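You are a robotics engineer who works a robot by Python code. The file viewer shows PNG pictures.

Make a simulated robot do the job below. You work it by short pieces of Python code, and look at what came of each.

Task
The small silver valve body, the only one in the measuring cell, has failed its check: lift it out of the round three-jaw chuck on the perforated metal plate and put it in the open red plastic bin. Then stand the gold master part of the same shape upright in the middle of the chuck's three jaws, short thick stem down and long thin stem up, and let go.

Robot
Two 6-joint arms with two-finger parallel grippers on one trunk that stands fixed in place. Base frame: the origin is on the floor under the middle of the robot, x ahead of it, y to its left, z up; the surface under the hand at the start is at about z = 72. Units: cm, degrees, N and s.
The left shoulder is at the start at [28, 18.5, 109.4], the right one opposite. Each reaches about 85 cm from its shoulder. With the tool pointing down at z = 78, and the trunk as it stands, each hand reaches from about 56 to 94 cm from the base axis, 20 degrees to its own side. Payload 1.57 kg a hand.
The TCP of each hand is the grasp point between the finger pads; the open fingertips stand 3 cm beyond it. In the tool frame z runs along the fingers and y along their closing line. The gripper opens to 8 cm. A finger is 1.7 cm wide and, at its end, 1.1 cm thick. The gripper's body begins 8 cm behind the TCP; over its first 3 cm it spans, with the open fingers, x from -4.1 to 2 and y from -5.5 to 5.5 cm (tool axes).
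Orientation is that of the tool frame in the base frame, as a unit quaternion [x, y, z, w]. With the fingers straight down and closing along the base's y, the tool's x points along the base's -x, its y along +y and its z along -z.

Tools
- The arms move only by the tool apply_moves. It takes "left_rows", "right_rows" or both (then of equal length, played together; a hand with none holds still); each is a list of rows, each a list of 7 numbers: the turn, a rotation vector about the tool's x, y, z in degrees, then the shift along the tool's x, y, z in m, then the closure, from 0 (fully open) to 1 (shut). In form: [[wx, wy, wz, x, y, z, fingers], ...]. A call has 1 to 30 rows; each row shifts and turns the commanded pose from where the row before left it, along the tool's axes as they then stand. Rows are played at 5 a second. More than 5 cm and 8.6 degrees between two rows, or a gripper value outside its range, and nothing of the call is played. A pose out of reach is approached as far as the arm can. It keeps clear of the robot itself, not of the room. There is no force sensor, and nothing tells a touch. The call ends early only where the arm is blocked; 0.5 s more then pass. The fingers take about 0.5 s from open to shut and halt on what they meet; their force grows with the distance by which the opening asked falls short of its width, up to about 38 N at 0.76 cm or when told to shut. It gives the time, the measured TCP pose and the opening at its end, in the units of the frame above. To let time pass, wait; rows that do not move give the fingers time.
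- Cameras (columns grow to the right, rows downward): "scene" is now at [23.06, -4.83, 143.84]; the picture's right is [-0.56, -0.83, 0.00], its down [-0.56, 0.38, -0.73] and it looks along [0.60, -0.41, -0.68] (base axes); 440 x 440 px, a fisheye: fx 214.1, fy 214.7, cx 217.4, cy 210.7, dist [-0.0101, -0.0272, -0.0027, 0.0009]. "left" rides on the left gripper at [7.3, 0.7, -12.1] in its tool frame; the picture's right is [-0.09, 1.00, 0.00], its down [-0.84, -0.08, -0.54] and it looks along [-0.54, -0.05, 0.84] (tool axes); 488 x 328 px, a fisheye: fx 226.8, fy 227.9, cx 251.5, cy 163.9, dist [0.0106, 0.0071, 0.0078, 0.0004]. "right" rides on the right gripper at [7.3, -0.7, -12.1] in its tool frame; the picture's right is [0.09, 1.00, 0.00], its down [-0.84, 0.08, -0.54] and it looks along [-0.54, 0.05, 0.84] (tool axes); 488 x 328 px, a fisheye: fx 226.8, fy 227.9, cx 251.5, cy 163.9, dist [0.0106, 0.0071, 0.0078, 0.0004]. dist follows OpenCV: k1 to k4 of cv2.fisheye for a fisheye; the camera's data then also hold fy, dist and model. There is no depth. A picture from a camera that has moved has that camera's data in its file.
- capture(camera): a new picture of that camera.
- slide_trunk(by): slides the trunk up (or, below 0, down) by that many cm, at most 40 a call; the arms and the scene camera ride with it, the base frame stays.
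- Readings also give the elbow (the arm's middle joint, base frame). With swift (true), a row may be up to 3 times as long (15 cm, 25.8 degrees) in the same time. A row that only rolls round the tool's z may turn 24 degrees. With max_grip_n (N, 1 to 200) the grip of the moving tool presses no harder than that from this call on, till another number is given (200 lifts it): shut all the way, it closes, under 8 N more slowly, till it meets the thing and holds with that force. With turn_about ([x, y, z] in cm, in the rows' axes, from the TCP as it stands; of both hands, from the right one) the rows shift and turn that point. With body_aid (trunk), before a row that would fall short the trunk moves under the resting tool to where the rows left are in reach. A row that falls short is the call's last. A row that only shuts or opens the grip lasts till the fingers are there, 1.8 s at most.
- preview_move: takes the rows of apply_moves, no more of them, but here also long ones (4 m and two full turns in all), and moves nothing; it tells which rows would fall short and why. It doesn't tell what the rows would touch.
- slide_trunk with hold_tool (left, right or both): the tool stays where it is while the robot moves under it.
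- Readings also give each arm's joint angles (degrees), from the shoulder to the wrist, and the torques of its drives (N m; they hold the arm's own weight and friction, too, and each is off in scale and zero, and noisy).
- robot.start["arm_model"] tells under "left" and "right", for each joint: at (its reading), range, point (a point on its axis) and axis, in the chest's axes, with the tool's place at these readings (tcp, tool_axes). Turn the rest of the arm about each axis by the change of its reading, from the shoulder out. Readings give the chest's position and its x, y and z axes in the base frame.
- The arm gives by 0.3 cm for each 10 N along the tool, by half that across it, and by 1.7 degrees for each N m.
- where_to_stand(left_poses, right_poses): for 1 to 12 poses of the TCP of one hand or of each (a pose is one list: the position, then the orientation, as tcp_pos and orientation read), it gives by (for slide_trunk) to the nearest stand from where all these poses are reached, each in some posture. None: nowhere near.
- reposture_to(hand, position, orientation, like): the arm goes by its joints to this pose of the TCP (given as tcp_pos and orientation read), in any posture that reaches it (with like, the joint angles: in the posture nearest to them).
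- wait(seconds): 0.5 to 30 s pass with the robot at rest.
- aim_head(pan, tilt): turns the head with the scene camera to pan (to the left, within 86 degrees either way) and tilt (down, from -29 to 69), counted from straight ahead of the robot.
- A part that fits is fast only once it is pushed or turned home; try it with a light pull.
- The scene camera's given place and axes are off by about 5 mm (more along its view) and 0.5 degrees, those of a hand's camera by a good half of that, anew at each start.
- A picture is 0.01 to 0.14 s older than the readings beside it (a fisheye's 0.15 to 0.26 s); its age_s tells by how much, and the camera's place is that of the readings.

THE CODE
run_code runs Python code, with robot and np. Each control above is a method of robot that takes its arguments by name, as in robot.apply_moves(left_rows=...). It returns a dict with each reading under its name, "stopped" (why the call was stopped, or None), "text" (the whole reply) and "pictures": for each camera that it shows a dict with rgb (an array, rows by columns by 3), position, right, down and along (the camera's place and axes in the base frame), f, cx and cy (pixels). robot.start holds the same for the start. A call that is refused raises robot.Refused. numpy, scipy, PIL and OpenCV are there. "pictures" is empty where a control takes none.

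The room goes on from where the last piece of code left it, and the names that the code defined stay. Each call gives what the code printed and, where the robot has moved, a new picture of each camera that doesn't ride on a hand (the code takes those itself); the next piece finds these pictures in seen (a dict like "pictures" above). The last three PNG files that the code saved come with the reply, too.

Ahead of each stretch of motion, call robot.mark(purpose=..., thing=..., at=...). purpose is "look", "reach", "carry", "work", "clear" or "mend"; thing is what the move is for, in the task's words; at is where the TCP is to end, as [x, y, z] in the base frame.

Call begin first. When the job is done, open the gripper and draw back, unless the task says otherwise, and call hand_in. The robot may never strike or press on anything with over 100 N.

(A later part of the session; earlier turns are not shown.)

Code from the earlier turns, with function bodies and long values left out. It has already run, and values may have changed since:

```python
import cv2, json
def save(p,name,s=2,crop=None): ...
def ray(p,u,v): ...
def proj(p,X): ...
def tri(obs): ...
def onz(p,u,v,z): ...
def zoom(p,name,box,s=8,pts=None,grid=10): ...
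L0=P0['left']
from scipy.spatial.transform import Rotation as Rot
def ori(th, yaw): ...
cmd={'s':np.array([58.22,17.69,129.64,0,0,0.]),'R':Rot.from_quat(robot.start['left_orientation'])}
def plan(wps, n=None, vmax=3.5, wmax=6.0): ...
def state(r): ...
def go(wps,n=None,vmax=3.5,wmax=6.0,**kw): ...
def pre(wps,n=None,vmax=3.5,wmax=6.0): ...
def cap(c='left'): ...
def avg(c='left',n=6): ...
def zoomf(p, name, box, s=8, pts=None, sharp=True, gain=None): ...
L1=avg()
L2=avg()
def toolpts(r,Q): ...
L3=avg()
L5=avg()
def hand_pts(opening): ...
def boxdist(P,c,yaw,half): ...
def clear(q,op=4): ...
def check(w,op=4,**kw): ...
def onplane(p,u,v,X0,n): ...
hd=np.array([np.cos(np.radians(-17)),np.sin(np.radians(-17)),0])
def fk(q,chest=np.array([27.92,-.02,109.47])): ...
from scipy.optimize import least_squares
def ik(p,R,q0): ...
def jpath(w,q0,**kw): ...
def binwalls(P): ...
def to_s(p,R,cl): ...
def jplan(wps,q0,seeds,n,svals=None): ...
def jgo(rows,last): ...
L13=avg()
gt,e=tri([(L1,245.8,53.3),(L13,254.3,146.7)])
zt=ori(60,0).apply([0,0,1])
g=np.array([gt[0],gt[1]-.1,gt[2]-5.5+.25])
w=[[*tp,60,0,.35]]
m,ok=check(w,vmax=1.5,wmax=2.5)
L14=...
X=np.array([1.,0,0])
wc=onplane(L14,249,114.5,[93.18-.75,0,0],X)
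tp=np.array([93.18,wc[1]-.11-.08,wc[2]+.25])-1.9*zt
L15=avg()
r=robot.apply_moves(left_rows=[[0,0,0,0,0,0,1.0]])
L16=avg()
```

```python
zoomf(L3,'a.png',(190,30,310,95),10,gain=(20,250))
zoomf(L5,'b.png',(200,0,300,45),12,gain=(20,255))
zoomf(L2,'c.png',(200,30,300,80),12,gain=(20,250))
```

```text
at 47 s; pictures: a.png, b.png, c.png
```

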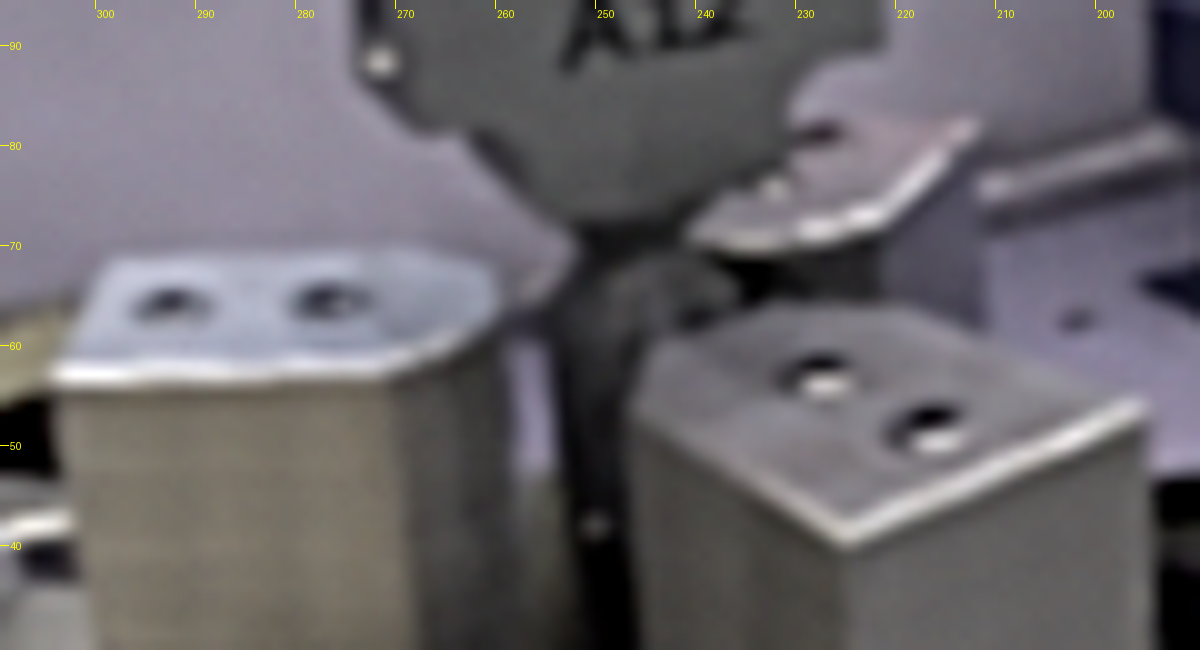

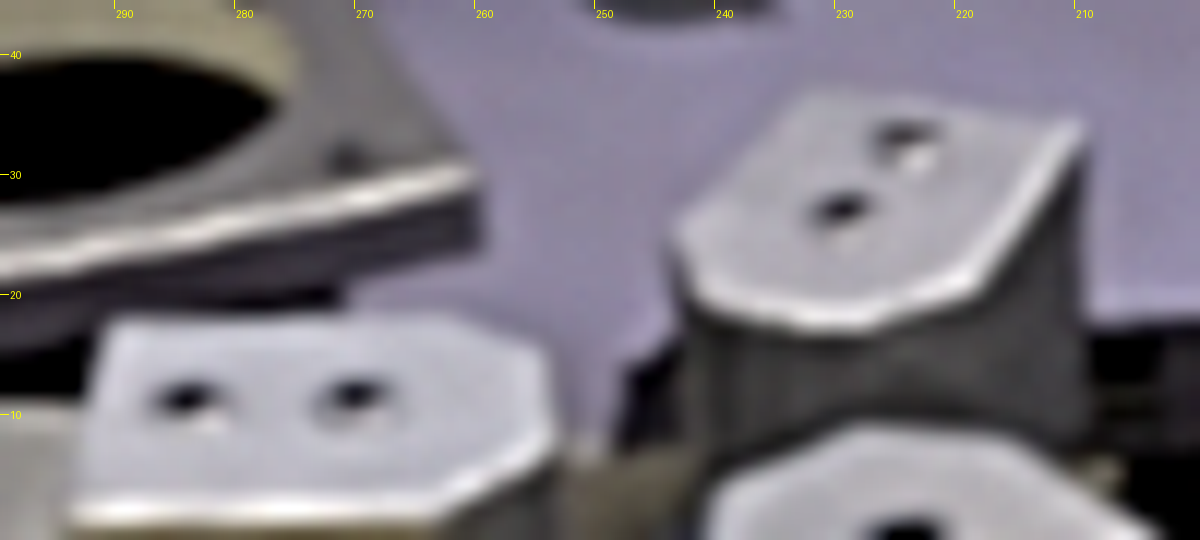

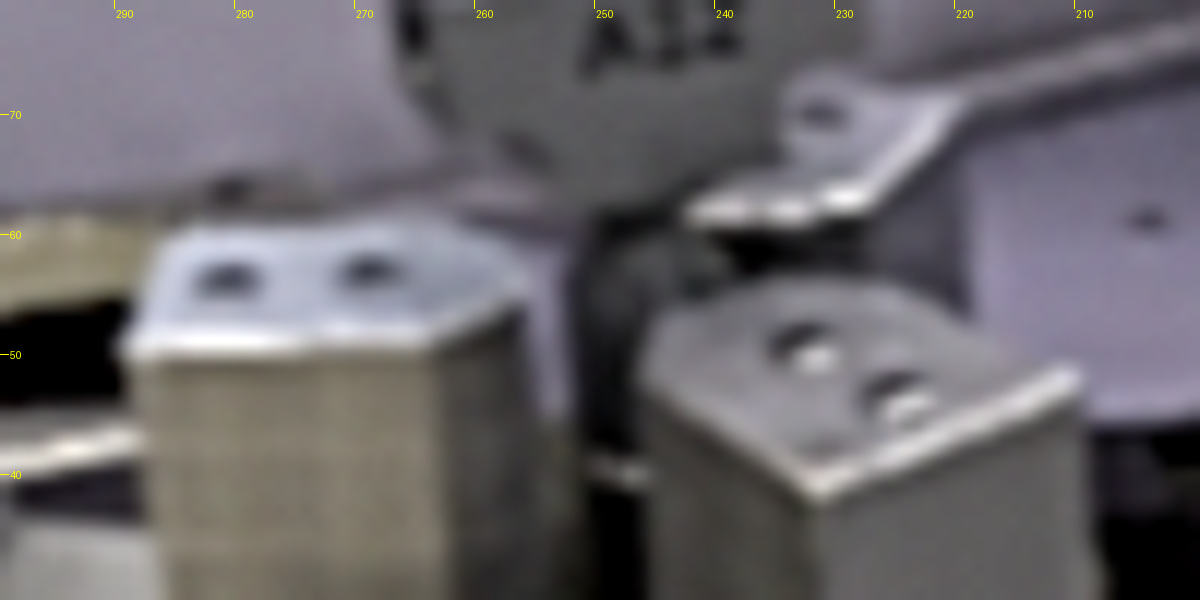

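```python
def Z(box,s,X,Y): return (box[2]-X/s-.5, box[3]-Y/s-.5)
obsJ=[]
def addJ(view,box,s,d):
    for (j,nm),(X,Y) in d.items(): obsJ.append((view,j,nm,*(Z(box,s,X,Y) if box else (X,Y))))
addJ('L3',(190,30,310,95),10,{(0,'h2'):(171,307),(0,'h1'):(333,304),(0,'o+'):(50,378),(0,'o-'):(103,260),(0,'c+'):(392,378),(0,'t+'):(500,322),(0,'c-'):(410,250),(0,'t-'):(492,272),
 (1,'h1'):(821,378),(1,'h2'):(931,428),(1,'o-'):(848,542),(1,'o+'):(1147,407),(1,'c-'):(632,405),(1,'t-'):(655,342),(1,'t+'):(780,302),(1,'c+'):(912,308),(2,'o-'):(980,122),(2,'c-'):(882,222),(2,'h2'):(818,137)})
addJ('L5',(200,0,300,45),12,{(0,'h2'):(193,408),(0,'h1'):(357,403),(0,'o-'):(108,317),(0,'o+'):(70,527),(0,'c-'):(450,315),(0,'t-'):(545,350),(0,'t+'):(557,443),(0,'c+'):(440,520),
 (2,'h2'):(908,147),(2,'h1'):(843,217),(2,'o+'):(805,90),(2,'o-'):(1085,122),(2,'c-'):(978,288),(2,'t-'):(850,328),(2,'t+'):(698,300),(2,'c+'):(673,228),(1,'t+'):(860,424),(1,'t-'):(718,487),(1,'c+'):(1010,435)})
addJ('L2',(200,30,300,80),12,{(0,'h2'):(229,283),(0,'h1'):(370,276),(0,'o+'):(118,352),(0,'o-'):(165,232),(0,'c+'):(435,346),(1,'h1'):(808,349),(1,'h2'):(900,397),(1,'o-'):(818,493),(1,'o+'):(1085,378),(1,'c-'):(640,380),(2,'h2'):(820,117),(2,'c-'):(865,203),(2,'o-'):(968,98)})
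addJ('L1',None,1,{(0,'h2'):(255.5,96.3),(0,'h1'):(247.7,96.2),(1,'h2'):(221.3,88.2),(1,'o-'):(224,80.3),(1,'o+'):(211,87)})
V=dict(L0=L0,L1=L1,L2=L2,L3=L3,L5=L5,L13=L13,L14=L14,L15=L15)
def redspot(p,X,rad=7):
    u,v=proj(p,X)[0]; a=p['rgb'].astype(float); m=np.clip(a[...,0]-(a[...,1]+a[...,2])/2-8,0,None)
    yy,xx=np.mgrid[:a.shape[0],:a.shape[1]]; m=m*(np.hypot(xx-u,yy-v)<rad); m=np.clip(m-.3*m.max(),0,None)
    return (m*xx).sum()/m.sum(),(m*yy).sum()/m.sum()
obsP=[]
for k in ['L1','L2','L3','L5','L13','L14']:
    uv=redspot(V[k],[97.04,-13.83,108.6]); obsP.append((k,'ball',*uv))
print(obsP)
obsP+=[('L1','stip',235,144.6),('L2','stip',251.9,138.4),('L3','stip',254.3,176.6),
 ('L0','gtip',194,230),('L1','gtip',245.8,53.3),('L13','gtip',254.3,146.7),('L14','gtip',254.5,177.2),('L15','gtip',256.9,218.3)]
def darkspot(p,u,v,rad=3.5):
    a=cv2.cvtColor(p['rgb'],cv2.COLOR_RGB2GRAY).astype(float); yy,xx=np.mgrid[:a.shape[0],:a.shape[1]]
    for _ in range(3):
        d=np.hypot(xx-u,yy-v); bg=np.median(a[(d>rad)&(d<rad+2)]); m=np.clip(bg-a,0,None)*(d<=rad); c=m.max(); m=np.clip(m-.3*c,0,None)
        u,v=(m*xx).sum()/(m.sum()+1e-9),(m*yy).sum()/(m.sum()+1e-9)
    return u,v,c
H0={}
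for i,(u,v) in enumerate([(194,46),(147.5,67),(187,70.5),(308,71.5),(289,88),(315.5,94.5),(181.5,90),(148,87.5)]):
    u,v,c=darkspot(L13,u,v); X=onz(L13,u,v,93.8); got=[('L13',f'h{i}',u,v)]
    for k in ['L0','L1']:
        a,b=proj(V[k],X)[0]
        if 5<b<245:
            uu,vv,c=darkspot(V[k],a,b)
            if c>15 and np.hypot(uu-a,vv-b)<3 and not(k=='L0' and a<186): got.append((k,f'h{i}',uu,vv))
    print(X,[(g[0],round(g[2],1),round(g[3],1)) for g in got])
    if len(got)>1: obsP+=got
def adj(p,he,pv):
    q=dict(p); A=np.array([p['right'],p['down'],p['along']]).T
    q['position']=np.array(p['position'])+A@he[:3]+pv[:3]
    A=Rot.from_rotvec(pv[3:],degrees=True).as_matrix()@A@Rot.from_rotvec(he[3:],degrees=True).as_matrix()
    q['right'],q['down'],q['along']=A.T; return q
def jawpt(m,j,nm):
    cx,cy,z,ph,r1,r2,rt,wt,rc,w,ro=m; sg=1 if nm[-1]=='+' else -1
    rr,t={'h1':(r1,0),'h2':(r2,0)}.get(nm) or {'t':(rt,sg*wt),'c':(rc,sg*w),'o':(ro,sg*w)}[nm[0]]
    a=np.radians(ph+120*j); return np.array([cx+rr*np.cos(a)-t*np.sin(a),cy+rr*np.sin(a)+t*np.cos(a),z])
def BA():
    names=sorted({o[1] for o in obsP}); vk=list(V)
    X0=[tri([(V[o[0]],o[2],o[3]) for o in obsP if o[1]==n])[0] for n in names]
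    x0=np.r_[[101.35,-4.7,104.5,77,2.1,3.2,.9,.5,1.5,1.1,3.9],np.zeros(6),np.zeros(6*len(vk)),np.ravel(X0)]
    def un(x):
        m=x[:11];he=x[11:17];pv=x[17:17+6*len(vk)].reshape(-1,6);X=x[17+6*len(vk):].reshape(-1,3)
        return m,he,pv,dict(zip(names,X)),{k:adj(V[k],he,pv[i]) for i,k in enumerate(vk)}
    def f(x):
        m,he,pv,X,C=un(x); e=[]
        for k,j,nm,u,v in obsJ: e+=list((proj(C[k],jawpt(m,j,nm))[0]-[u,v])/(.35 if nm[0]=='h' else .6))
        for k,n,u,v in obsP: e+=list((proj(C[k],X[n])[0]-[u,v])/.35)
        return np.r_[e,he/np.r_[[.2]*3,[.25]*3],(pv/np.r_[[.03]*3,[.06]*3]).ravel()]
    s=least_squares(f,x0,loss='soft_l1',f_scale=2); cov=np.linalg.inv(s.jac.T@s.jac); sd=np.sqrt(np.diag(cov))
    m,he,pv,X,C=un(s.x)
    print('rms',np.sqrt(np.mean(s.fun**2)));print('model',m,'\n sd',sd[:11]);print('hand-eye',he,sd[11:17])
    for k,a in zip(vk,pv): print(k,a)
    for n in names: print(n,X[n])
    return m,he,pv,X,C
m,he,pv,XP,C=BA()
```

```text
[('L1', 'ball', np.float64(163.07939453125), np.float64(125.68398437500001)), ('L2', 'ball', np.float64(140.79202640934486), np.float64(111.49035043169123)), ('L3', 'ball', np.float64(109.82007683551505), np.float64(140.34924587364827)), ('L5', 'ball', np.float64(109.11690775432773), np.float64(77.2793455062841)), ('L13', 'ball', np.float64(156.44137931034481), np.float64(190.63743842364528)), ('L14', 'ball', np.float64(141.8441247002398), np.float64(212.94004796163065))]
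[87.39 -5.67 93.8 ] [('L13', np.float64(193.7), np.float64(45.6))]
[ 89.46 -12.57  93.8 ] [('L13', np.float64(147.4), np.float64(66.5)), ('L1', np.float64(155.5), np.float64(18.4))]
[91.83 -7.96 93.8 ] [('L13', np.float64(186.4), np.float64(70.4)), ('L1', np.float64(189.0), np.float64(16.8))]
[94.52  8.28 93.8 ] [('L13', np.float64(307.8), np.float64(71.0)), ('L0', np.float64(228.9), np.float64(203.4))]
[98.94  5.95 93.8 ] [('L13', np.float64(288.8), np.float64(87.9)), ('L0', np.float64(223.9), np.float64(214.9)), ('L1', np.float64(290.4), np.float64(22.8))]
[101.27  10.64  93.8 ] [('L13', np.float64(315.2), np.float64(94.0)), ('L0', np.float64(240.0), np.float64(219.2)), ('L1', np.float64(320.5), np.float64(27.9))]
[ 96.21 -10.22  93.8 ] [('L13', np.float64(181.3), np.float64(89.3)), ('L1', np.float64(190.7), np.float64(40.7))]
[ 94.03 -14.8   93.8 ] [('L13', np.float64(147.9), np.float64(87.0)), ('L1', np.float64(160.5), np.float64(42.0))]
rms 0.79317156501849
model [101.63  -4.67 104.09  71.31   2.21   3.34   1.     0.54   1.7    1.17
   4.05] 
 sd [0.16 0.18 0.18 0.22 0.02 0.03 0.02 0.02 0.02 0.02 0.04]
hand-eye [ 0.03 -0.1  -0.09 -0.09  0.2   0.12] [0.17 0.17 0.11 0.13 0.12 0.12]
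L0 [-0.    0.01 -0.    0.03  0.01  0.02]
L1 [-0.01  0.   -0.    0.02  0.    0.01]
L2 [-0.01 -0.01 -0.01 -0.    0.01 -0.01]
L3 [-0.01 -0.06  0.02 -0.02 -0.01 -0.06]
L5 [ 0.03  0.09 -0.05  0.05  0.03  0.11]
L13 [ 0.   -0.01  0.02 -0.01 -0.05 -0.04]
L14 [-0.01 -0.02  0.01 -0.01 -0.03 -0.03]
L15 [ 0.    0.02 -0.01 -0.01  0.01  0.02]
ball [ 97.04 -13.83 108.55]
gtip [ 93.1    0.3  104.67]
h1 [ 89.69 -12.61  93.55]
h2 [92.08 -7.94 93.56]
h3 [94.39  8.4  93.87]
h4 [99.05  6.13 93.74]
h5 [101.34  10.8   93.8 ]
h6 [ 96.52 -10.22  93.57]
h7 [ 94.08 -14.73  93.73]
stip [101.34  -4.57 111.93]
at 47 s; pictures: none, as the robot has not moved
```

```python
w=[[91.6,0.03,104,60,0,1],[91.9,-0.1,108.8,60,0,1],[94.3,-1.5,111.0,60,0,1],[100.15,-4.95,110.9,60,0,1]]
mm,ok=check(w,n=22)
if ok:
    robot.mark(purpose="carry",thing="gold master part to the chuck",at=w[-1][:3])
    r=go(w,n=22); r17=r
    L17=avg(n=8); save(L17,'left.png',2)
    zoomf(L17,'a.png',(185,20,315,225),5)
    c17=adj(L17,he,np.zeros(6))
    zoomf(L17,'b.png',(190,25,310,115),10,gain=(20,250),pts=proj(c17,[jawpt(m,j,n) for j in range(3) for n in ['h1','h2','t+','t-','c+','c-','o+','o-']]+[m[:3]]))
```

```text
22 rows 1.2985090281188634 0.0
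{'plate': 4.6, 'bin': 18.7, 'box': 15.0, 'floor': 25.1}
every row is in reach
t 52.0 stopped None tcp [100.27, -4.86, 110.84] err [ 0.12  0.09 -0.06] rot err [0.1  0.41 0.06] open 3.26
 joints [-24.0, 53.8, 0.0, 50.5, -50.2, 27.3, 59.5] torq [-0.31, -18.95, 0.14, -6.5, -0.43, -0.55, 0.08] elbow [54.05, 6.85, 126.34] chest [27.93, -0.03, 109.46]
at 52 s; pictures: scene, left.png, a.png, b.png
```

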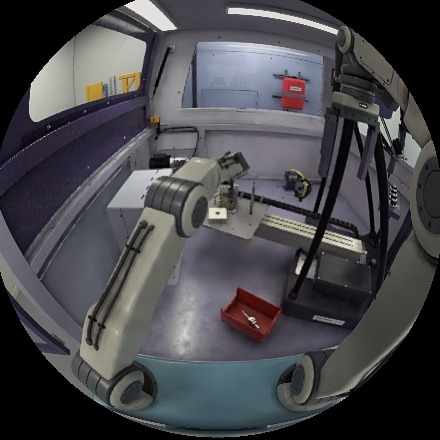

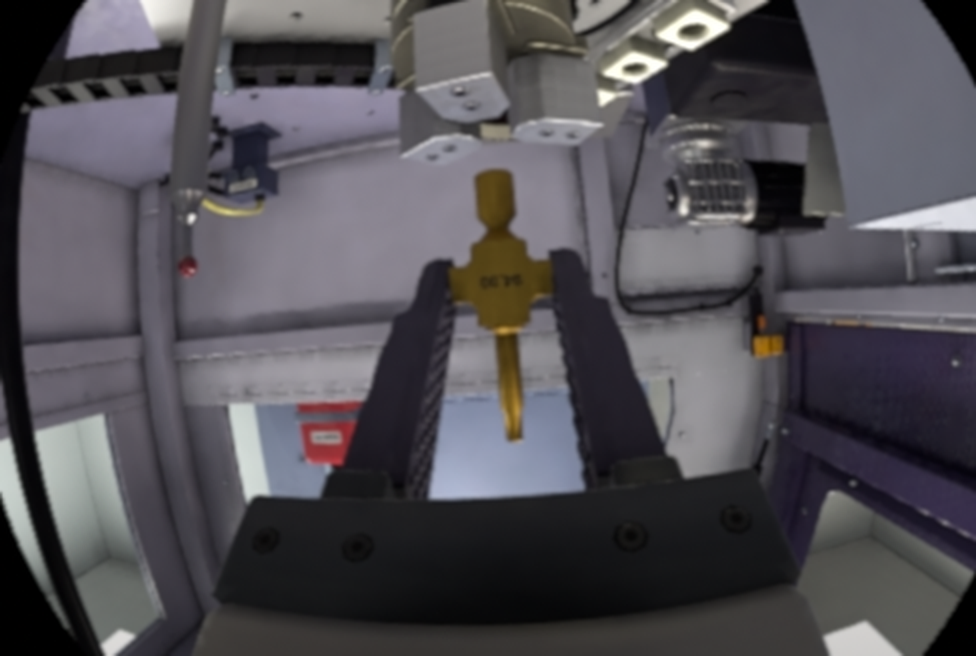

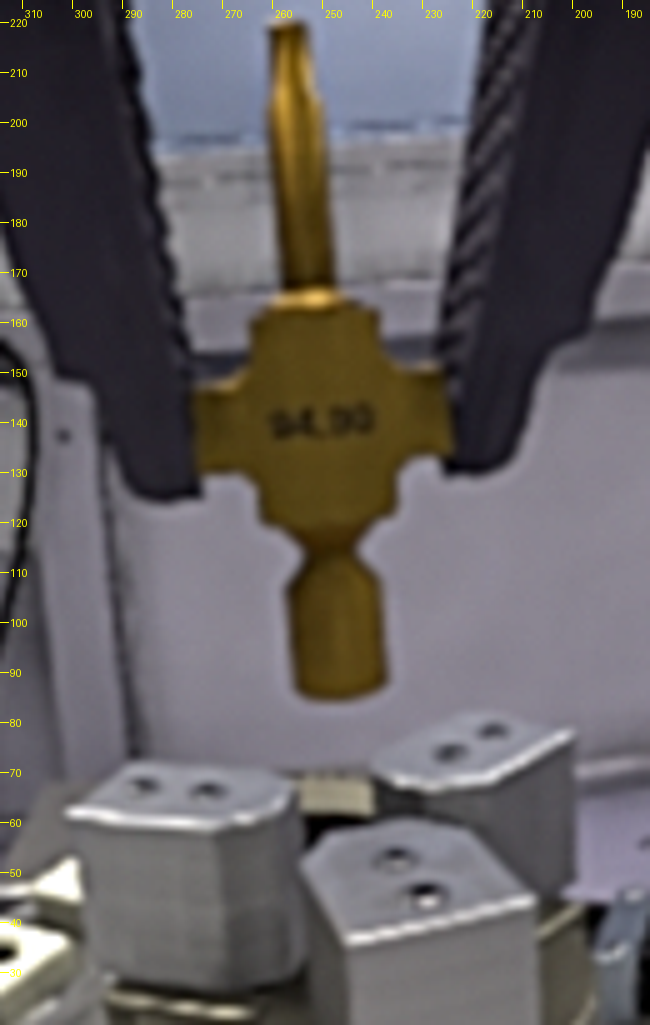

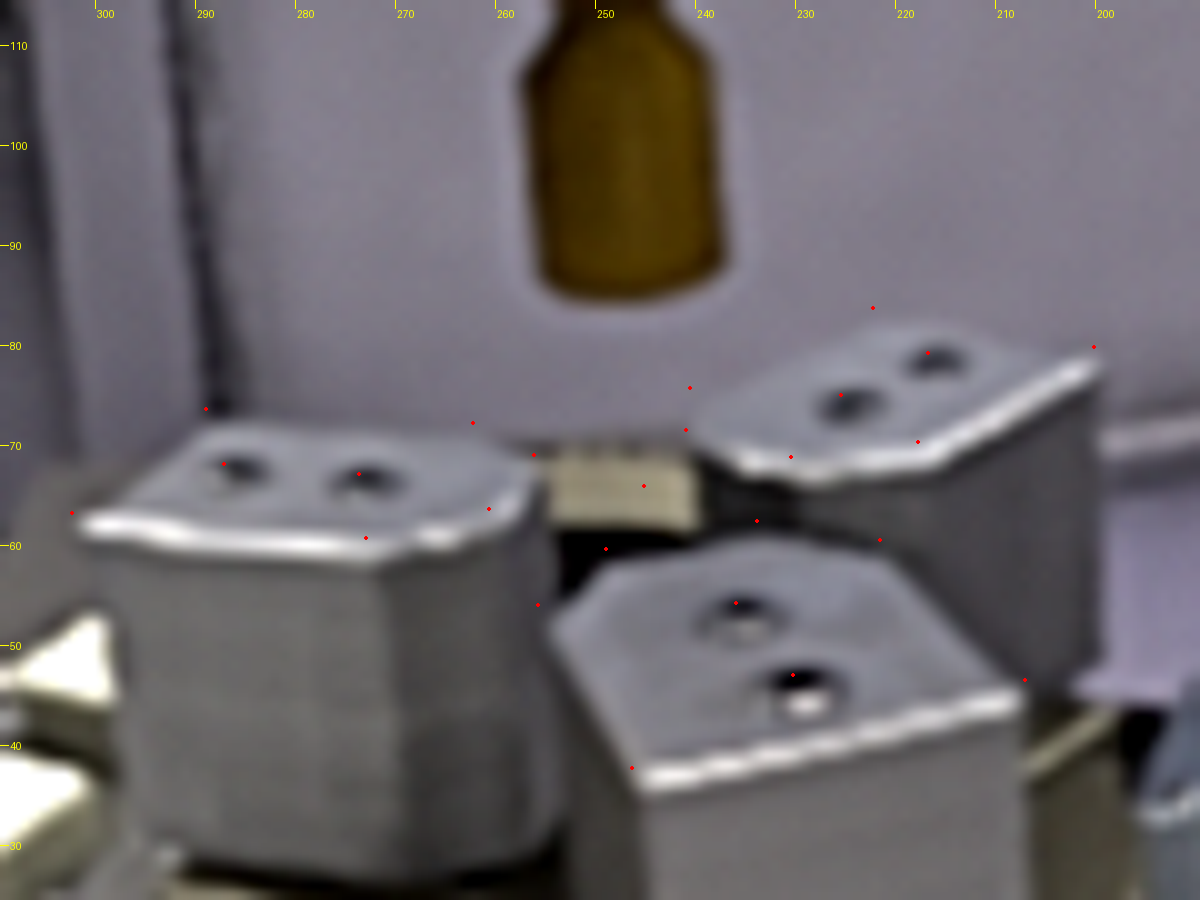

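```python
V['L17']=L17
addJ('L17',(190,25,310,115),10,{(0,'h2'):(238,472),(0,'h1'):(366,483),(0,'o+'):(78,527),(0,'o-'):(205,425),(0,'c+'):(382,556),(0,'t+'):(505,525),(0,'t-'):(540,468),(0,'c-'):(475,438),
 (1,'h1'):(741,617),(1,'h2'):(802,690),(1,'o-'):(643,783),(1,'o+'):(1028,697),(1,'c-'):(549,625),(1,'t-'):(612,565),(1,'t+'):(765,535),(1,'c+'):(888,556),
 (2,'h1'):(849,406),(2,'h2'):(936,362),(2,'o-'):(1103,365),(2,'c-'):(935,462),(2,'t-'):(805,476),(2,'t+'):(695,445)})
obsP.append(('L17','ball',*redspot(L17,[97.04,-13.83,108.6])))
m,he,pv,XP,C=BA()
# the gold part in the camera frame of L15, carried over to L17
def A(c): return np.array([c['right'],c['down'],c['along']]).T
def carry(X,a,b): return b['position']+A(b)@(A(a).T@(X-a['position']))
gtip=carry(XP['gtip'],C['L15'],C['L17']); gbot=carry(XP['gtip']-[0,0,9.4],C['L15'],C['L17'])
print('tip',gtip,'bottom',gbot,proj(C['L17'],[gtip,gbot]))
# lateral place of the thick stem straight from the picture
def edges(p,v,u0,u1):
    a=p['rgb'][v,u0:u1].astype(float); s=a[:,2]; mid=(s.min()+np.median(np.r_[s[:3],s[-3:]]))/2
    i=np.where(s<mid)[0]; l=i[0]; h=i[-1]
    return u0+l-(mid-s[l])/(s[l-1]-s[l]), u0+h+(mid-s[h])/(s[h+1]-s[h])
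for v in (90,95,100,104):
    a,b=edges(L17,v,228,268); Pa=onplane(C['L17'],a,v,gbot,X);Pb=onplane(C['L17'],b,v,gbot,X); print(v,a,b,(Pa+Pb)/2,np.linalg.norm(Pa-Pb))
for v in (52,56,60):
    a,b=edges(L5,v,228,262) if v<53 else (0,0)
    if a: 
        Pa=onplane(C['L5'],a,v,XP['stip'],hd);Pb=onplane(C['L5'],b,v,XP['stip'],hd); print('silver',v,a,b,(Pa+Pb)/2,np.linalg.norm(Pa-Pb))
print('gold bottom front',onplane(C['L17'],246.5,84.2,gbot-[.62,0,0],X))
print('silver bottom front',onplane(C['L3'],243,42.3,XP['stip']-.62*hd,hd))
print('chuck',m[:3])
```

```text
rms 0.8002158442551334
model [101.7   -4.73 104.05  71.2    2.22   3.34   1.     0.54   1.71   1.17
   4.07] 
 sd [0.1  0.13 0.18 0.18 0.02 0.02 0.02 0.02 0.02 0.01 0.03]
hand-eye [ 0.02 -0.07 -0.07 -0.05  0.17  0.13] [0.13 0.17 0.1  0.1  0.11 0.11]
L0 [ 0.    0.01 -0.    0.03 -0.    0.03]
L1 [-0.01  0.   -0.    0.02  0.    0.01]
L2 [-0.01 -0.01 -0.02  0.    0.03 -0.02]
L3 [-0.02 -0.07  0.   -0.01  0.   -0.07]
L5 [ 0.04  0.08 -0.06  0.06  0.03  0.09]
L13 [-0.   -0.01  0.02 -0.01 -0.04 -0.04]
L14 [-0.01 -0.02  0.01  0.   -0.02 -0.04]
L15 [ 0.    0.02 -0.01 -0.01  0.02  0.02]
L17 [ 0.    0.01  0.07 -0.03 -0.04  0.03]
ball [ 97.04 -13.87 108.53]
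gtip [ 93.1    0.27 104.67]
h1 [ 89.68 -12.63  93.55]
h2 [92.07 -7.96 93.56]
h3 [94.37  8.36 93.89]
h4 [99.05  6.09 93.74]
h5 [101.35  10.76  93.79]
h6 [ 96.51 -10.25  93.56]
h7 [ 94.07 -14.76  93.73]
stip [101.36  -4.61 111.92]
tip [101.65  -4.7  115.09] bottom [101.64  -4.71 105.69] [[257.07 218.15]
 [246.2   85.36]]
90 237.00735294117646 255.85416666666666 [101.16  -4.7  106.17] 1.2870533354960811
95 237.5065789473684 256.4817073170732 [100.68  -4.67 106.66] 1.2500455702142454
100 237.79375 256.75625 [100.23  -4.66 107.11] 1.2070475842285384
104 238.11764705882354 257.13157894736844 [ 99.89  -4.65 107.45] 1.178903176175837
Traceback (most recent call last):
  File "code37", line 21, in <module>
    a,b=edges(L5,v,228,262) if v<53 else (0,0)
        ~~~~~^^^^^^^^^^^^^^
  File "code37", line 17, in edges
    return u0+l-(mid-s[l])/(s[l-1]-s[l]), u0+h+(mid-s[h])/(s[h+1]-s[h])
                                                           ~^^^^^
IndexError: index 34 is out of bounds for axis 0 with size 34
at 52 s; pictures: none, as the robot has not moved
```

```python
EX=np.array([1.,0,0])
def prof(p,u,v0,v1,ch=None):
    a=p['rgb'].astype(float); a=a.mean(2) if ch is None else a[...,ch]
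    return np.round(a[v0:v1,int(round(u))-1:int(round(u))+2].mean(1))
print('gold bottom',list(zip(range(80,90),prof(L17,247,80,90,2))))
print('gold tip',list(zip(range(214,225),prof(L17,257,214,225,2))))
print('silver bottom',list(zip(range(38,48),prof(L5,244,38,48,2))))
print('silver tip',list(zip(range(172,182),prof(L3,254.4,172,182,2))))
def edge(p,u,v0,v1):
    s=prof(p,u,v0,v1,2); mid=(s[0]+s[-1])/2; i=np.where(np.diff(np.sign(s-mid+1e-6)))[0][0]
    return v0+i+(mid-s[i])/(s[i+1]-s[i])
vb=edge(L17,247,80,89);vt=edge(L17,257,215,224);print(vb,vt)
for x in (101.4,101.64,101.9):
    a=onplane(C['L17'],247,vb,[x-.65,0,0],EX);b=onplane(C['L17'],257,vt,[x-.25,0,0],EX);print(x,a,b,b[2]-a[2])
for v in (90,95,100,104):
    a,b=edges(L17,v,228,268); Pa=onplane(C['L17'],a,v,gbot,EX);Pb=onplane(C['L17'],b,v,gbot,EX); print(v,(Pa+Pb)/2,np.linalg.norm(Pa-Pb))
vb5=edge(L5,244,38,47);print(vb5)
for dx in (-.2,0,.2,.35):
    s0=XP['stip']+dx*hd
    a=onplane(C['L3'],245,vb5,s0-.65*hd,hd);b=onplane(C['L3'],254.3,177.2,s0-.25*hd,hd);print(dx,a,b,b[2]-a[2])
# block corners: the gold part stood in its middle
for nm,o in dict(BL=[('L1',274.5,26),('L13',277,99.3),('L14',282.5,96.3)],BR=[('L1',229.7,39),('L13',226.3,103),('L14',218,103)],FR=[('L1',210,6),('L13',217.5,74.5),('L14',201.5,83),('L15',185,103)]).items():
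    print(nm,tri([(C[k],u,v) for k,u,v in o]))
```

```text
gold bottom [(80, np.float64(142.0)), (81, np.float64(143.0)), (82, np.float64(142.0)), (83, np.float64(129.0)), (84, np.float64(93.0)), (85, np.float64(53.0)), (86, np.float64(31.0)), (87, np.float64(25.0)), (88, np.float64(23.0)), (89, np.float64(23.0))]
gold tip [(214, np.float64(34.0)), (215, np.float64(31.0)), (216, np.float64(27.0)), (217, np.float64(25.0)), (218, np.float64(29.0)), (219, np.float64(58.0)), (220, np.float64(105.0)), (221, np.float64(145.0)), (222, np.float64(166.0)), (223, np.float64(175.0)), (224, np.float64(178.0))]
silver bottom [(38, np.float64(166.0)), (39, np.float64(167.0)), (40, np.float64(167.0)), (41, np.float64(160.0)), (42, np.float64(138.0)), (43, np.float64(108.0)), (44, np.float64(93.0)), (45, np.float64(92.0)), (46, np.float64(92.0)), (47, np.float64(91.0))]
silver tip [(172, np.float64(78.0)), (173, np.float64(75.0)), (174, np.float64(74.0)), (175, np.float64(104.0)), (176, np.float64(158.0)), (177, np.float64(189.0)), (178, np.float64(178.0)), (179, np.float64(166.0)), (180, np.float64(164.0)), (181, np.float64(163.0))]
84.2625 219.95744680851064
101.4 [100.75  -4.62 105.89] [101.15  -4.7  115.07] 9.176919807856052
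101.64 [100.99  -4.63 105.82] [101.39  -4.71 115.14] 9.324567119562573
101.9 [101.25  -4.64 105.74] [101.65  -4.72 115.22] 9.484518373911314
90 [101.64  -4.72 106.03] 1.3306310556428094
95 [101.64  -4.71 106.4 ] 1.3345240293827187
100 [101.64  -4.72 106.77] 1.3291534807872738
104 [101.64  -4.72 107.06] 1.3294118708739013
42.3
-0.2 [100.58  -4.26 102.73] [100.94  -4.47 111.91] 9.175002142962398
0 [100.77  -4.32 102.63] [101.13  -4.54 111.93] 9.301976278466512
0.2 [100.96  -4.39 102.52] [101.32  -4.6  111.95] 9.428950413970625
0.35 [101.1   -4.44 102.44] [101.46  -4.65 111.97] 9.524181015598714
BL (array([96.55,  3.79, 96.84]), [array([0.2, 0.2]), array([-0.1, -0.8]), array([-0.1,  0.8])])
BR (array([96.5 , -3.18, 96.88]), [array([-0.4,  0.3]), array([ 1.1, -0.2]), array([-0.8,  0.1])])
FR (array([89.94, -3.21, 96.7 ]), [array([-0.5, -0.4]), array([0.7, 1.2]), array([-0.4,  0.7]), array([ 0.2, -2.6])])
at 52 s; pictures: none, as the robot has not moved
```

```python
robot.mark(purpose="carry",thing="gold master part into the chuck",at=[100.27,-4.88,107.6])
r=go([[100.16,-4.96,108.1,60,0,1]],n=8); r18=r
L18=avg(n=8)
c18=adj(L18,he,np.zeros(6))
zoomf(L18,'a.png',(185,50,315,225),6)
zoomf(L18,'b.png',(190,60,310,150),10,gain=(20,250),pts=proj(c18,[jawpt(m,j,n) for j in range(3) for n in ['h1','h2','t+','t-','c+','c-','o+','o-']]+[m[:3]]))
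print(carry(gbot,C['L17'],c18),carry(gtip,C['L17'],c18))
```

```text
t 54.0 stopped None tcp [100.04, -4.8, 108.22] err [-0.12  0.16  0.12] rot err [-0.06  0.41  0.1 ] open 3.26
 joints [-23.9, 54.8, 0.0, 53.7, -57.2, 24.8, 67.3] torq [-0.19, -19.43, 0.2, -5.86, -0.46, -0.5, 0.08] elbow [54.65, 6.62, 125.24] chest [27.92, -0.02, 109.47]
[101.59  -4.53 103.05] [101.59  -4.52 112.45]
at 54 s; pictures: scene, a.png, b.png
```

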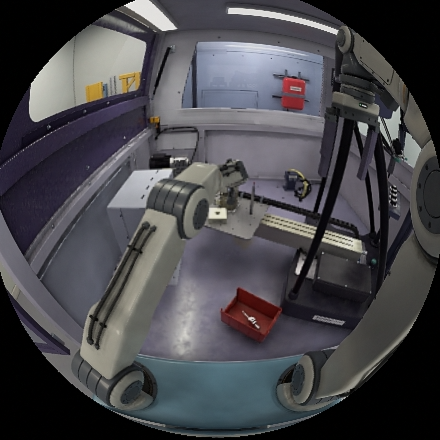

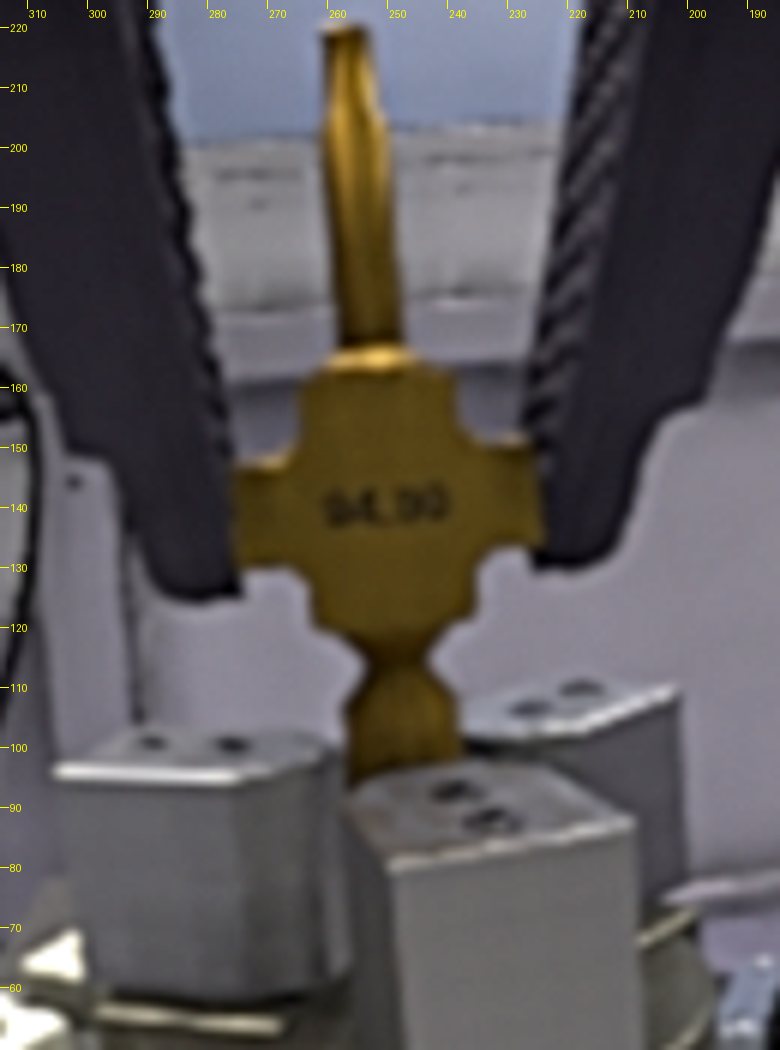

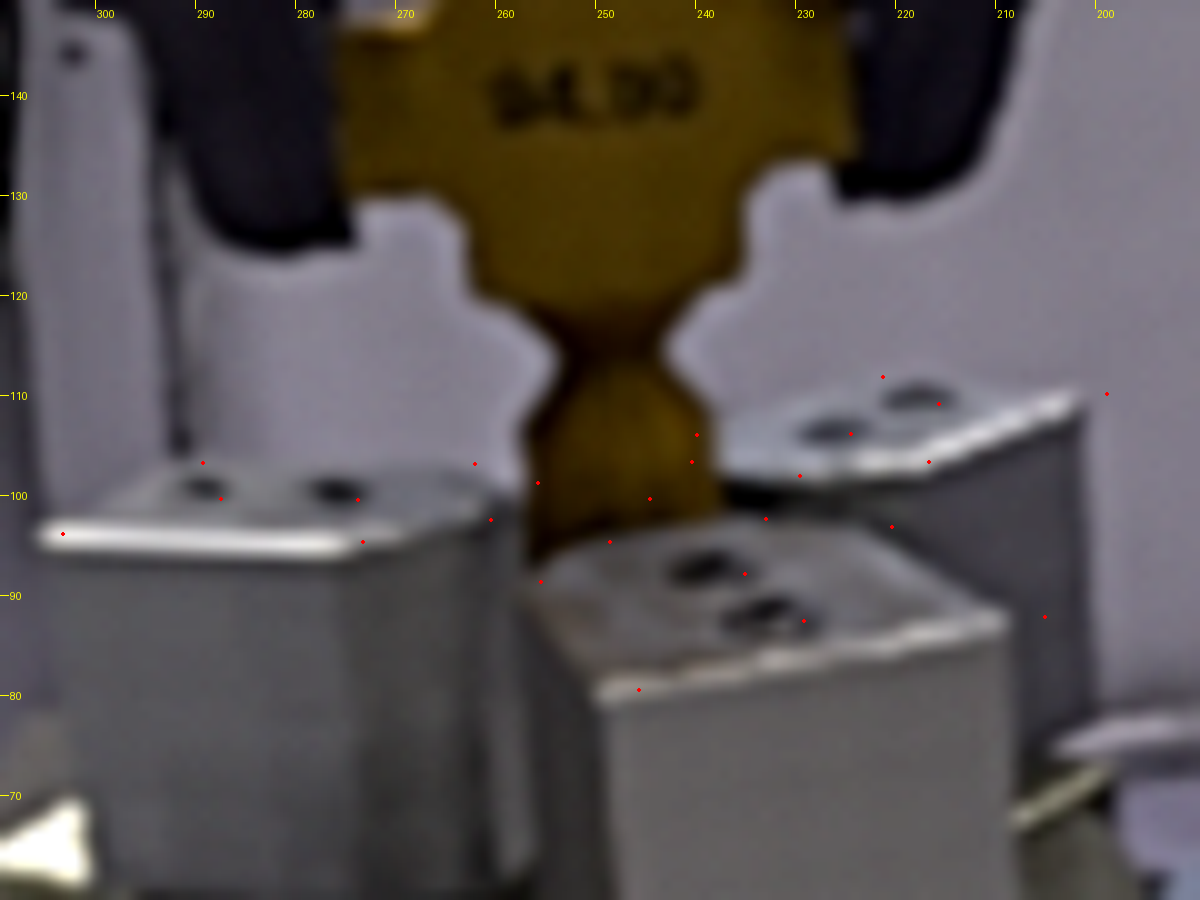

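```python
def pnp(p,pts):
    def f(x):
        c=adj(p,he,x); return np.r_[np.ravel([(proj(c,P3)[0]-uv)/.45 for P3,uv in pts]),x[3:]/.08,x[:3]/.15]
    s=least_squares(f,np.zeros(6)); print('pose corr',s.x,'rms',np.sqrt(np.mean(s.fun**2))); return adj(p,he,s.x)
bx=(190,60,310,150)
d={(0,'h2'):(201,490),(0,'h1'):(336,493),(0,'o+'):(38,540),(0,'c+'):(345,548),(1,'h1'):(708,572),(1,'h2'):(769,617),(1,'o-'):(597,696),(1,'o+'):(1010,620),(2,'h1'):(833,431),(2,'h2'):(919,399),(2,'o-'):(1083,400),(2,'c-'):(912,468)}
pts=[(jawpt(m,j,n),np.array(Z(bx,10,*xy))) for (j,n),xy in d.items()]+[(XP['ball'],np.array(redspot(L18,XP['ball'],9)))]
c18=pnp(L18,pts)
print('bottom',carry(gbot,C['L17'],c18),'tip',carry(gtip,C['L17'],c18),'chuck',m[:3],'silver tip',XP['stip'])
print('tip edge',edge(L18,257,215,224))
```

```text
pose corr [ 0.01 -0.19 -0.01 -0.04  0.04  0.07] rms 1.0706712393376125
bottom [101.59  -4.7  103.03] tip [101.6   -4.69 112.43] chuck [101.7   -4.73 104.05] silver tip [101.36  -4.61 111.92]
tip edge 219.94791666666666
at 54 s; pictures: none, as the robot has not moved
```

```python
robot.mark(purpose="carry",thing="gold master part onto the chuck's seat",at=[100.25,-4.9,107.6])
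r=go([[100.22,-4.98,107.45,60,0,1]],n=4); r19=r
L19=avg(n=8)
def track(pa,pb,uv,h=5):
    a=cv2.cvtColor(pa['rgb'],cv2.COLOR_RGB2GRAY);b=cv2.cvtColor(pb['rgb'],cv2.COLOR_RGB2GRAY)
    p0=np.array(uv,np.float32).reshape(-1,1,2)
    return a,b,p0
def follow(pa,pb,pts,ca,guess):
    a=cv2.cvtColor(pa['rgb'],cv2.COLOR_RGB2GRAY);b=cv2.cvtColor(pb['rgb'],cv2.COLOR_RGB2GRAY)
    p0=np.array([uv for _,uv in pts],np.float32).reshape(-1,1,2)
    g=np.array([uv+proj(guess,P3)[0]-proj(ca,P3)[0] for P3,uv in pts],np.float32).reshape(-1,1,2)
    p1,st,er=cv2.calcOpticalFlowPyrLK(a,b,p0,g.copy(),winSize=(11,11),maxLevel=1,flags=cv2.OPTFLOW_USE_INITIAL_FLOW)
    return [(P3,q[0].astype(float)) for (P3,_),q,s in zip(pts,p1,st) if s]
g=dict(c18); g['position']=c18['position']+[0.06,0,-.55]
pts19=follow(L18,L19,pts,c18,g); print(np.array([b[1]-a[1] for a,b in zip(pts,pts19)]).T)
c19=pnp(L19,pts19)
print('bottom',carry(gbot,C['L17'],c19),'tip',carry(gtip,C['L17'],c19),'tip edge',edge(L19,257,215,225))
zoomf(L19,'a.png',(185,50,315,225),6)
```

```text
t 55.1 stopped None tcp [100.17, -4.88, 107.56] err [-0.05  0.1   0.11] rot err [-0.06  0.25  0.1 ] open 3.26
 joints [-23.9, 55.5, 0.0, 53.7, -58.3, 24.4, 68.5] torq [0.2, -17.06, 0.15, -5.42, -0.14, -0.22, 0.01] elbow [54.59, 6.88, 125.03] chest [27.91, -0.02, 109.47]
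[[ 1.05  2.9   0.9   3.69  0.07  0.06  0.45  0.07  1.25  0.78  0.47 -0.62
   0.18]
 [ 9.04  8.5   8.98  9.16  9.18 10.78 11.3  10.55  8.66  7.47  7.69  8.6
  10.79]]
pose corr [ 0.05 -0.01 -0.05 -0.09  0.08  0.01] rms 1.5467472259547475
bottom [101.75  -4.73 102.36] tip [101.76  -4.7  111.76] tip edge 219.96875
at 55 s; pictures: scene, a.png
```

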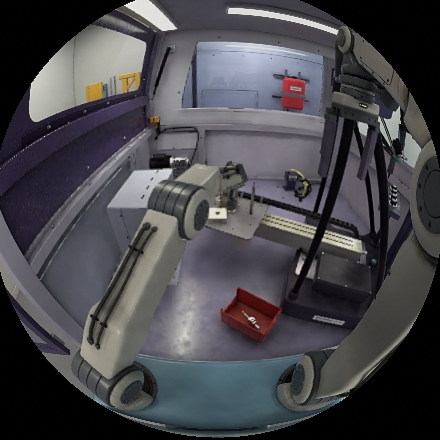

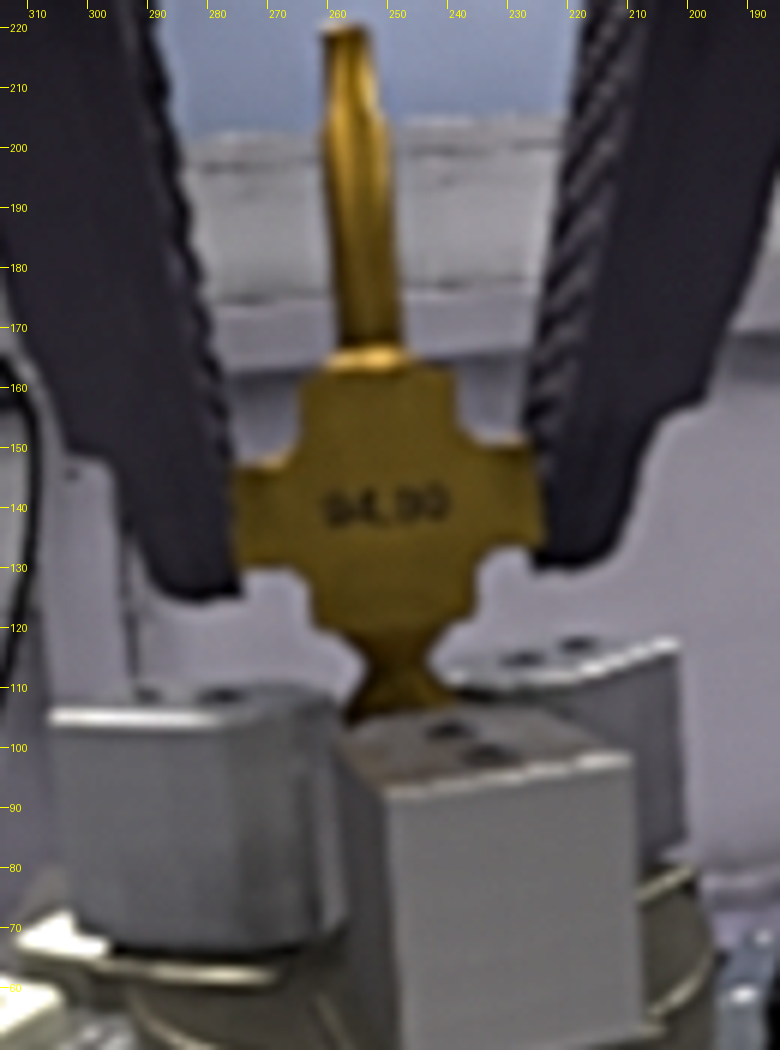

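```python
robot.mark(purpose="clear",thing="gold master part",at=[100.17,-4.88,107.56])
r=robot.apply_moves(left_rows=[[0,0,0,0,0,0,c] for c in (.62,.55,.45,.35)])
cmd['s'][5]=.35; state(r)
L20=avg(n=8)
print('tip edge',edge(L20,257,214,225),[np.mean(edges(p,210,246,268)) for p in (L19,L20)])
zoomf(L20,'a.png',(185,50,315,225),6)
```

```text
t 56.5 stopped None tcp [100.45, -4.87, 107.5] err [0.23 0.11 0.05] rot err [-0.06  0.41  0.1 ] open 5.22
 joints [-23.8, 55.5, 0.0, 53.8, -58.4, 24.3, 68.7] torq [-0.14, -19.27, 0.18, -5.96, -0.34, -0.38, 0.03] elbow [54.59, 6.88, 125.03] chest [27.92, -0.02, 109.46]
tip edge 221.94 [np.float64(256.75437788018434), np.float64(255.59980694980692)]
at 57 s; pictures: scene, a.png
```

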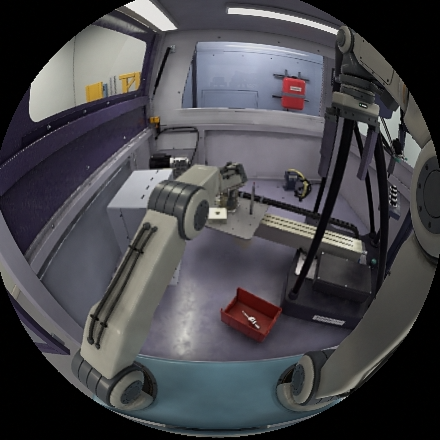

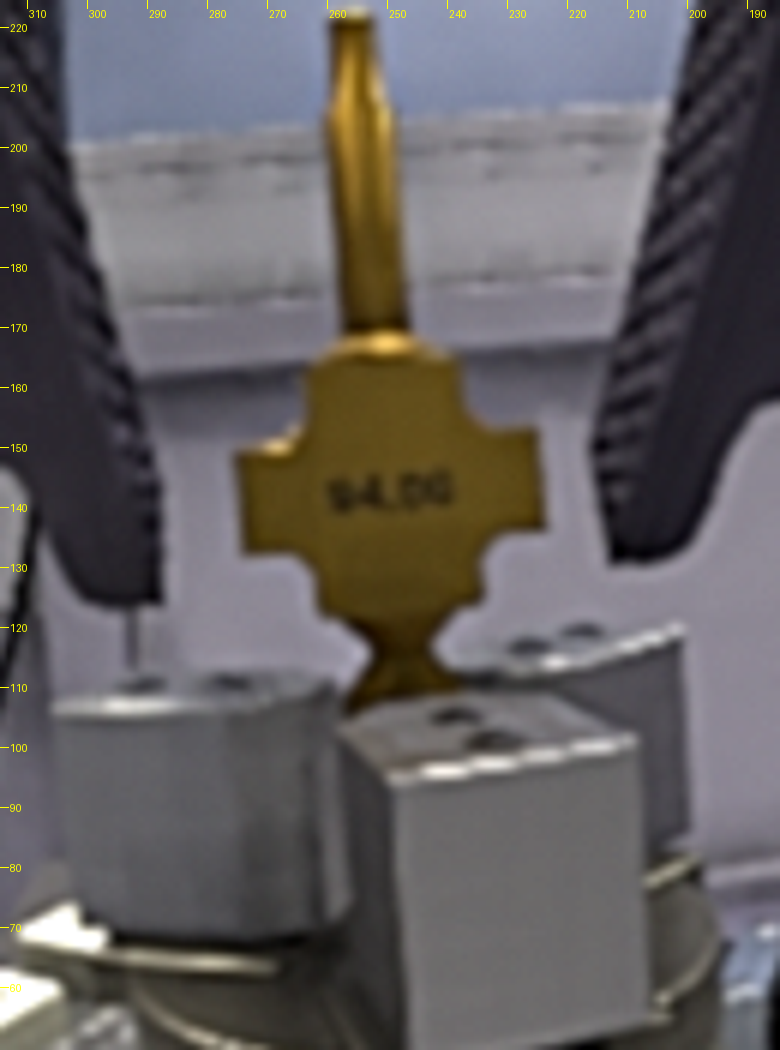

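```python
w=[[94.5,-4.9,110.9,60,0,.35],[84,1,119,42,-6,0]]
mm,ok=check(w,vmax=2.2)
if ok:
    robot.mark(purpose="clear",thing="gold master part",at=w[-1][:3])
    r=go(w,vmax=2.2)
    L21=avg(n=8); S21=avg('scene')
    c21=adj(L21,he,np.zeros(6))
    axis=[[m[0],m[1],z] for z in (104.05,108,111.8)]
    pp=proj(c21,axis); u,v=pp[1].astype(int)
    zoomf(L21,'a.png',(u-55,max(0,v-105),u+65,v+40),7,pts=np.vstack([pp,proj(c21,[jawpt(m,j,n) for j in range(3) for n in ['h1','h2']]+[[96.55,3.79,96.84],[96.5,-3.18,96.88]])]))
    save(S21,'scene.png',2.5)
    zoom(S21,'b.png',(160,150,300,350),5)
```

```text
15 rows 1.8377001087808424 2.794196643611564
{'plate': 10.6, 'bin': 27.6, 'box': 17.5, 'floor': 32.2}
every row is in reach
t 60.0 stopped None tcp [84.07, 1.18, 119.23] err [0.07 0.18 0.23] rot err [ 0.03  0.23 -0.13] open 7.81
 joints [-21.0, 20.4, 0.0, 82.5, -16.3, 37.4, 24.3] torq [-0.09, -12.69, 0.12, -5.7, -0.14, -0.58, 0.03] elbow [42.07, 13.35, 138.96] chest [27.91, -0.03, 109.47]
at 60 s; pictures: scene, a.png, scene.png, b.png
```

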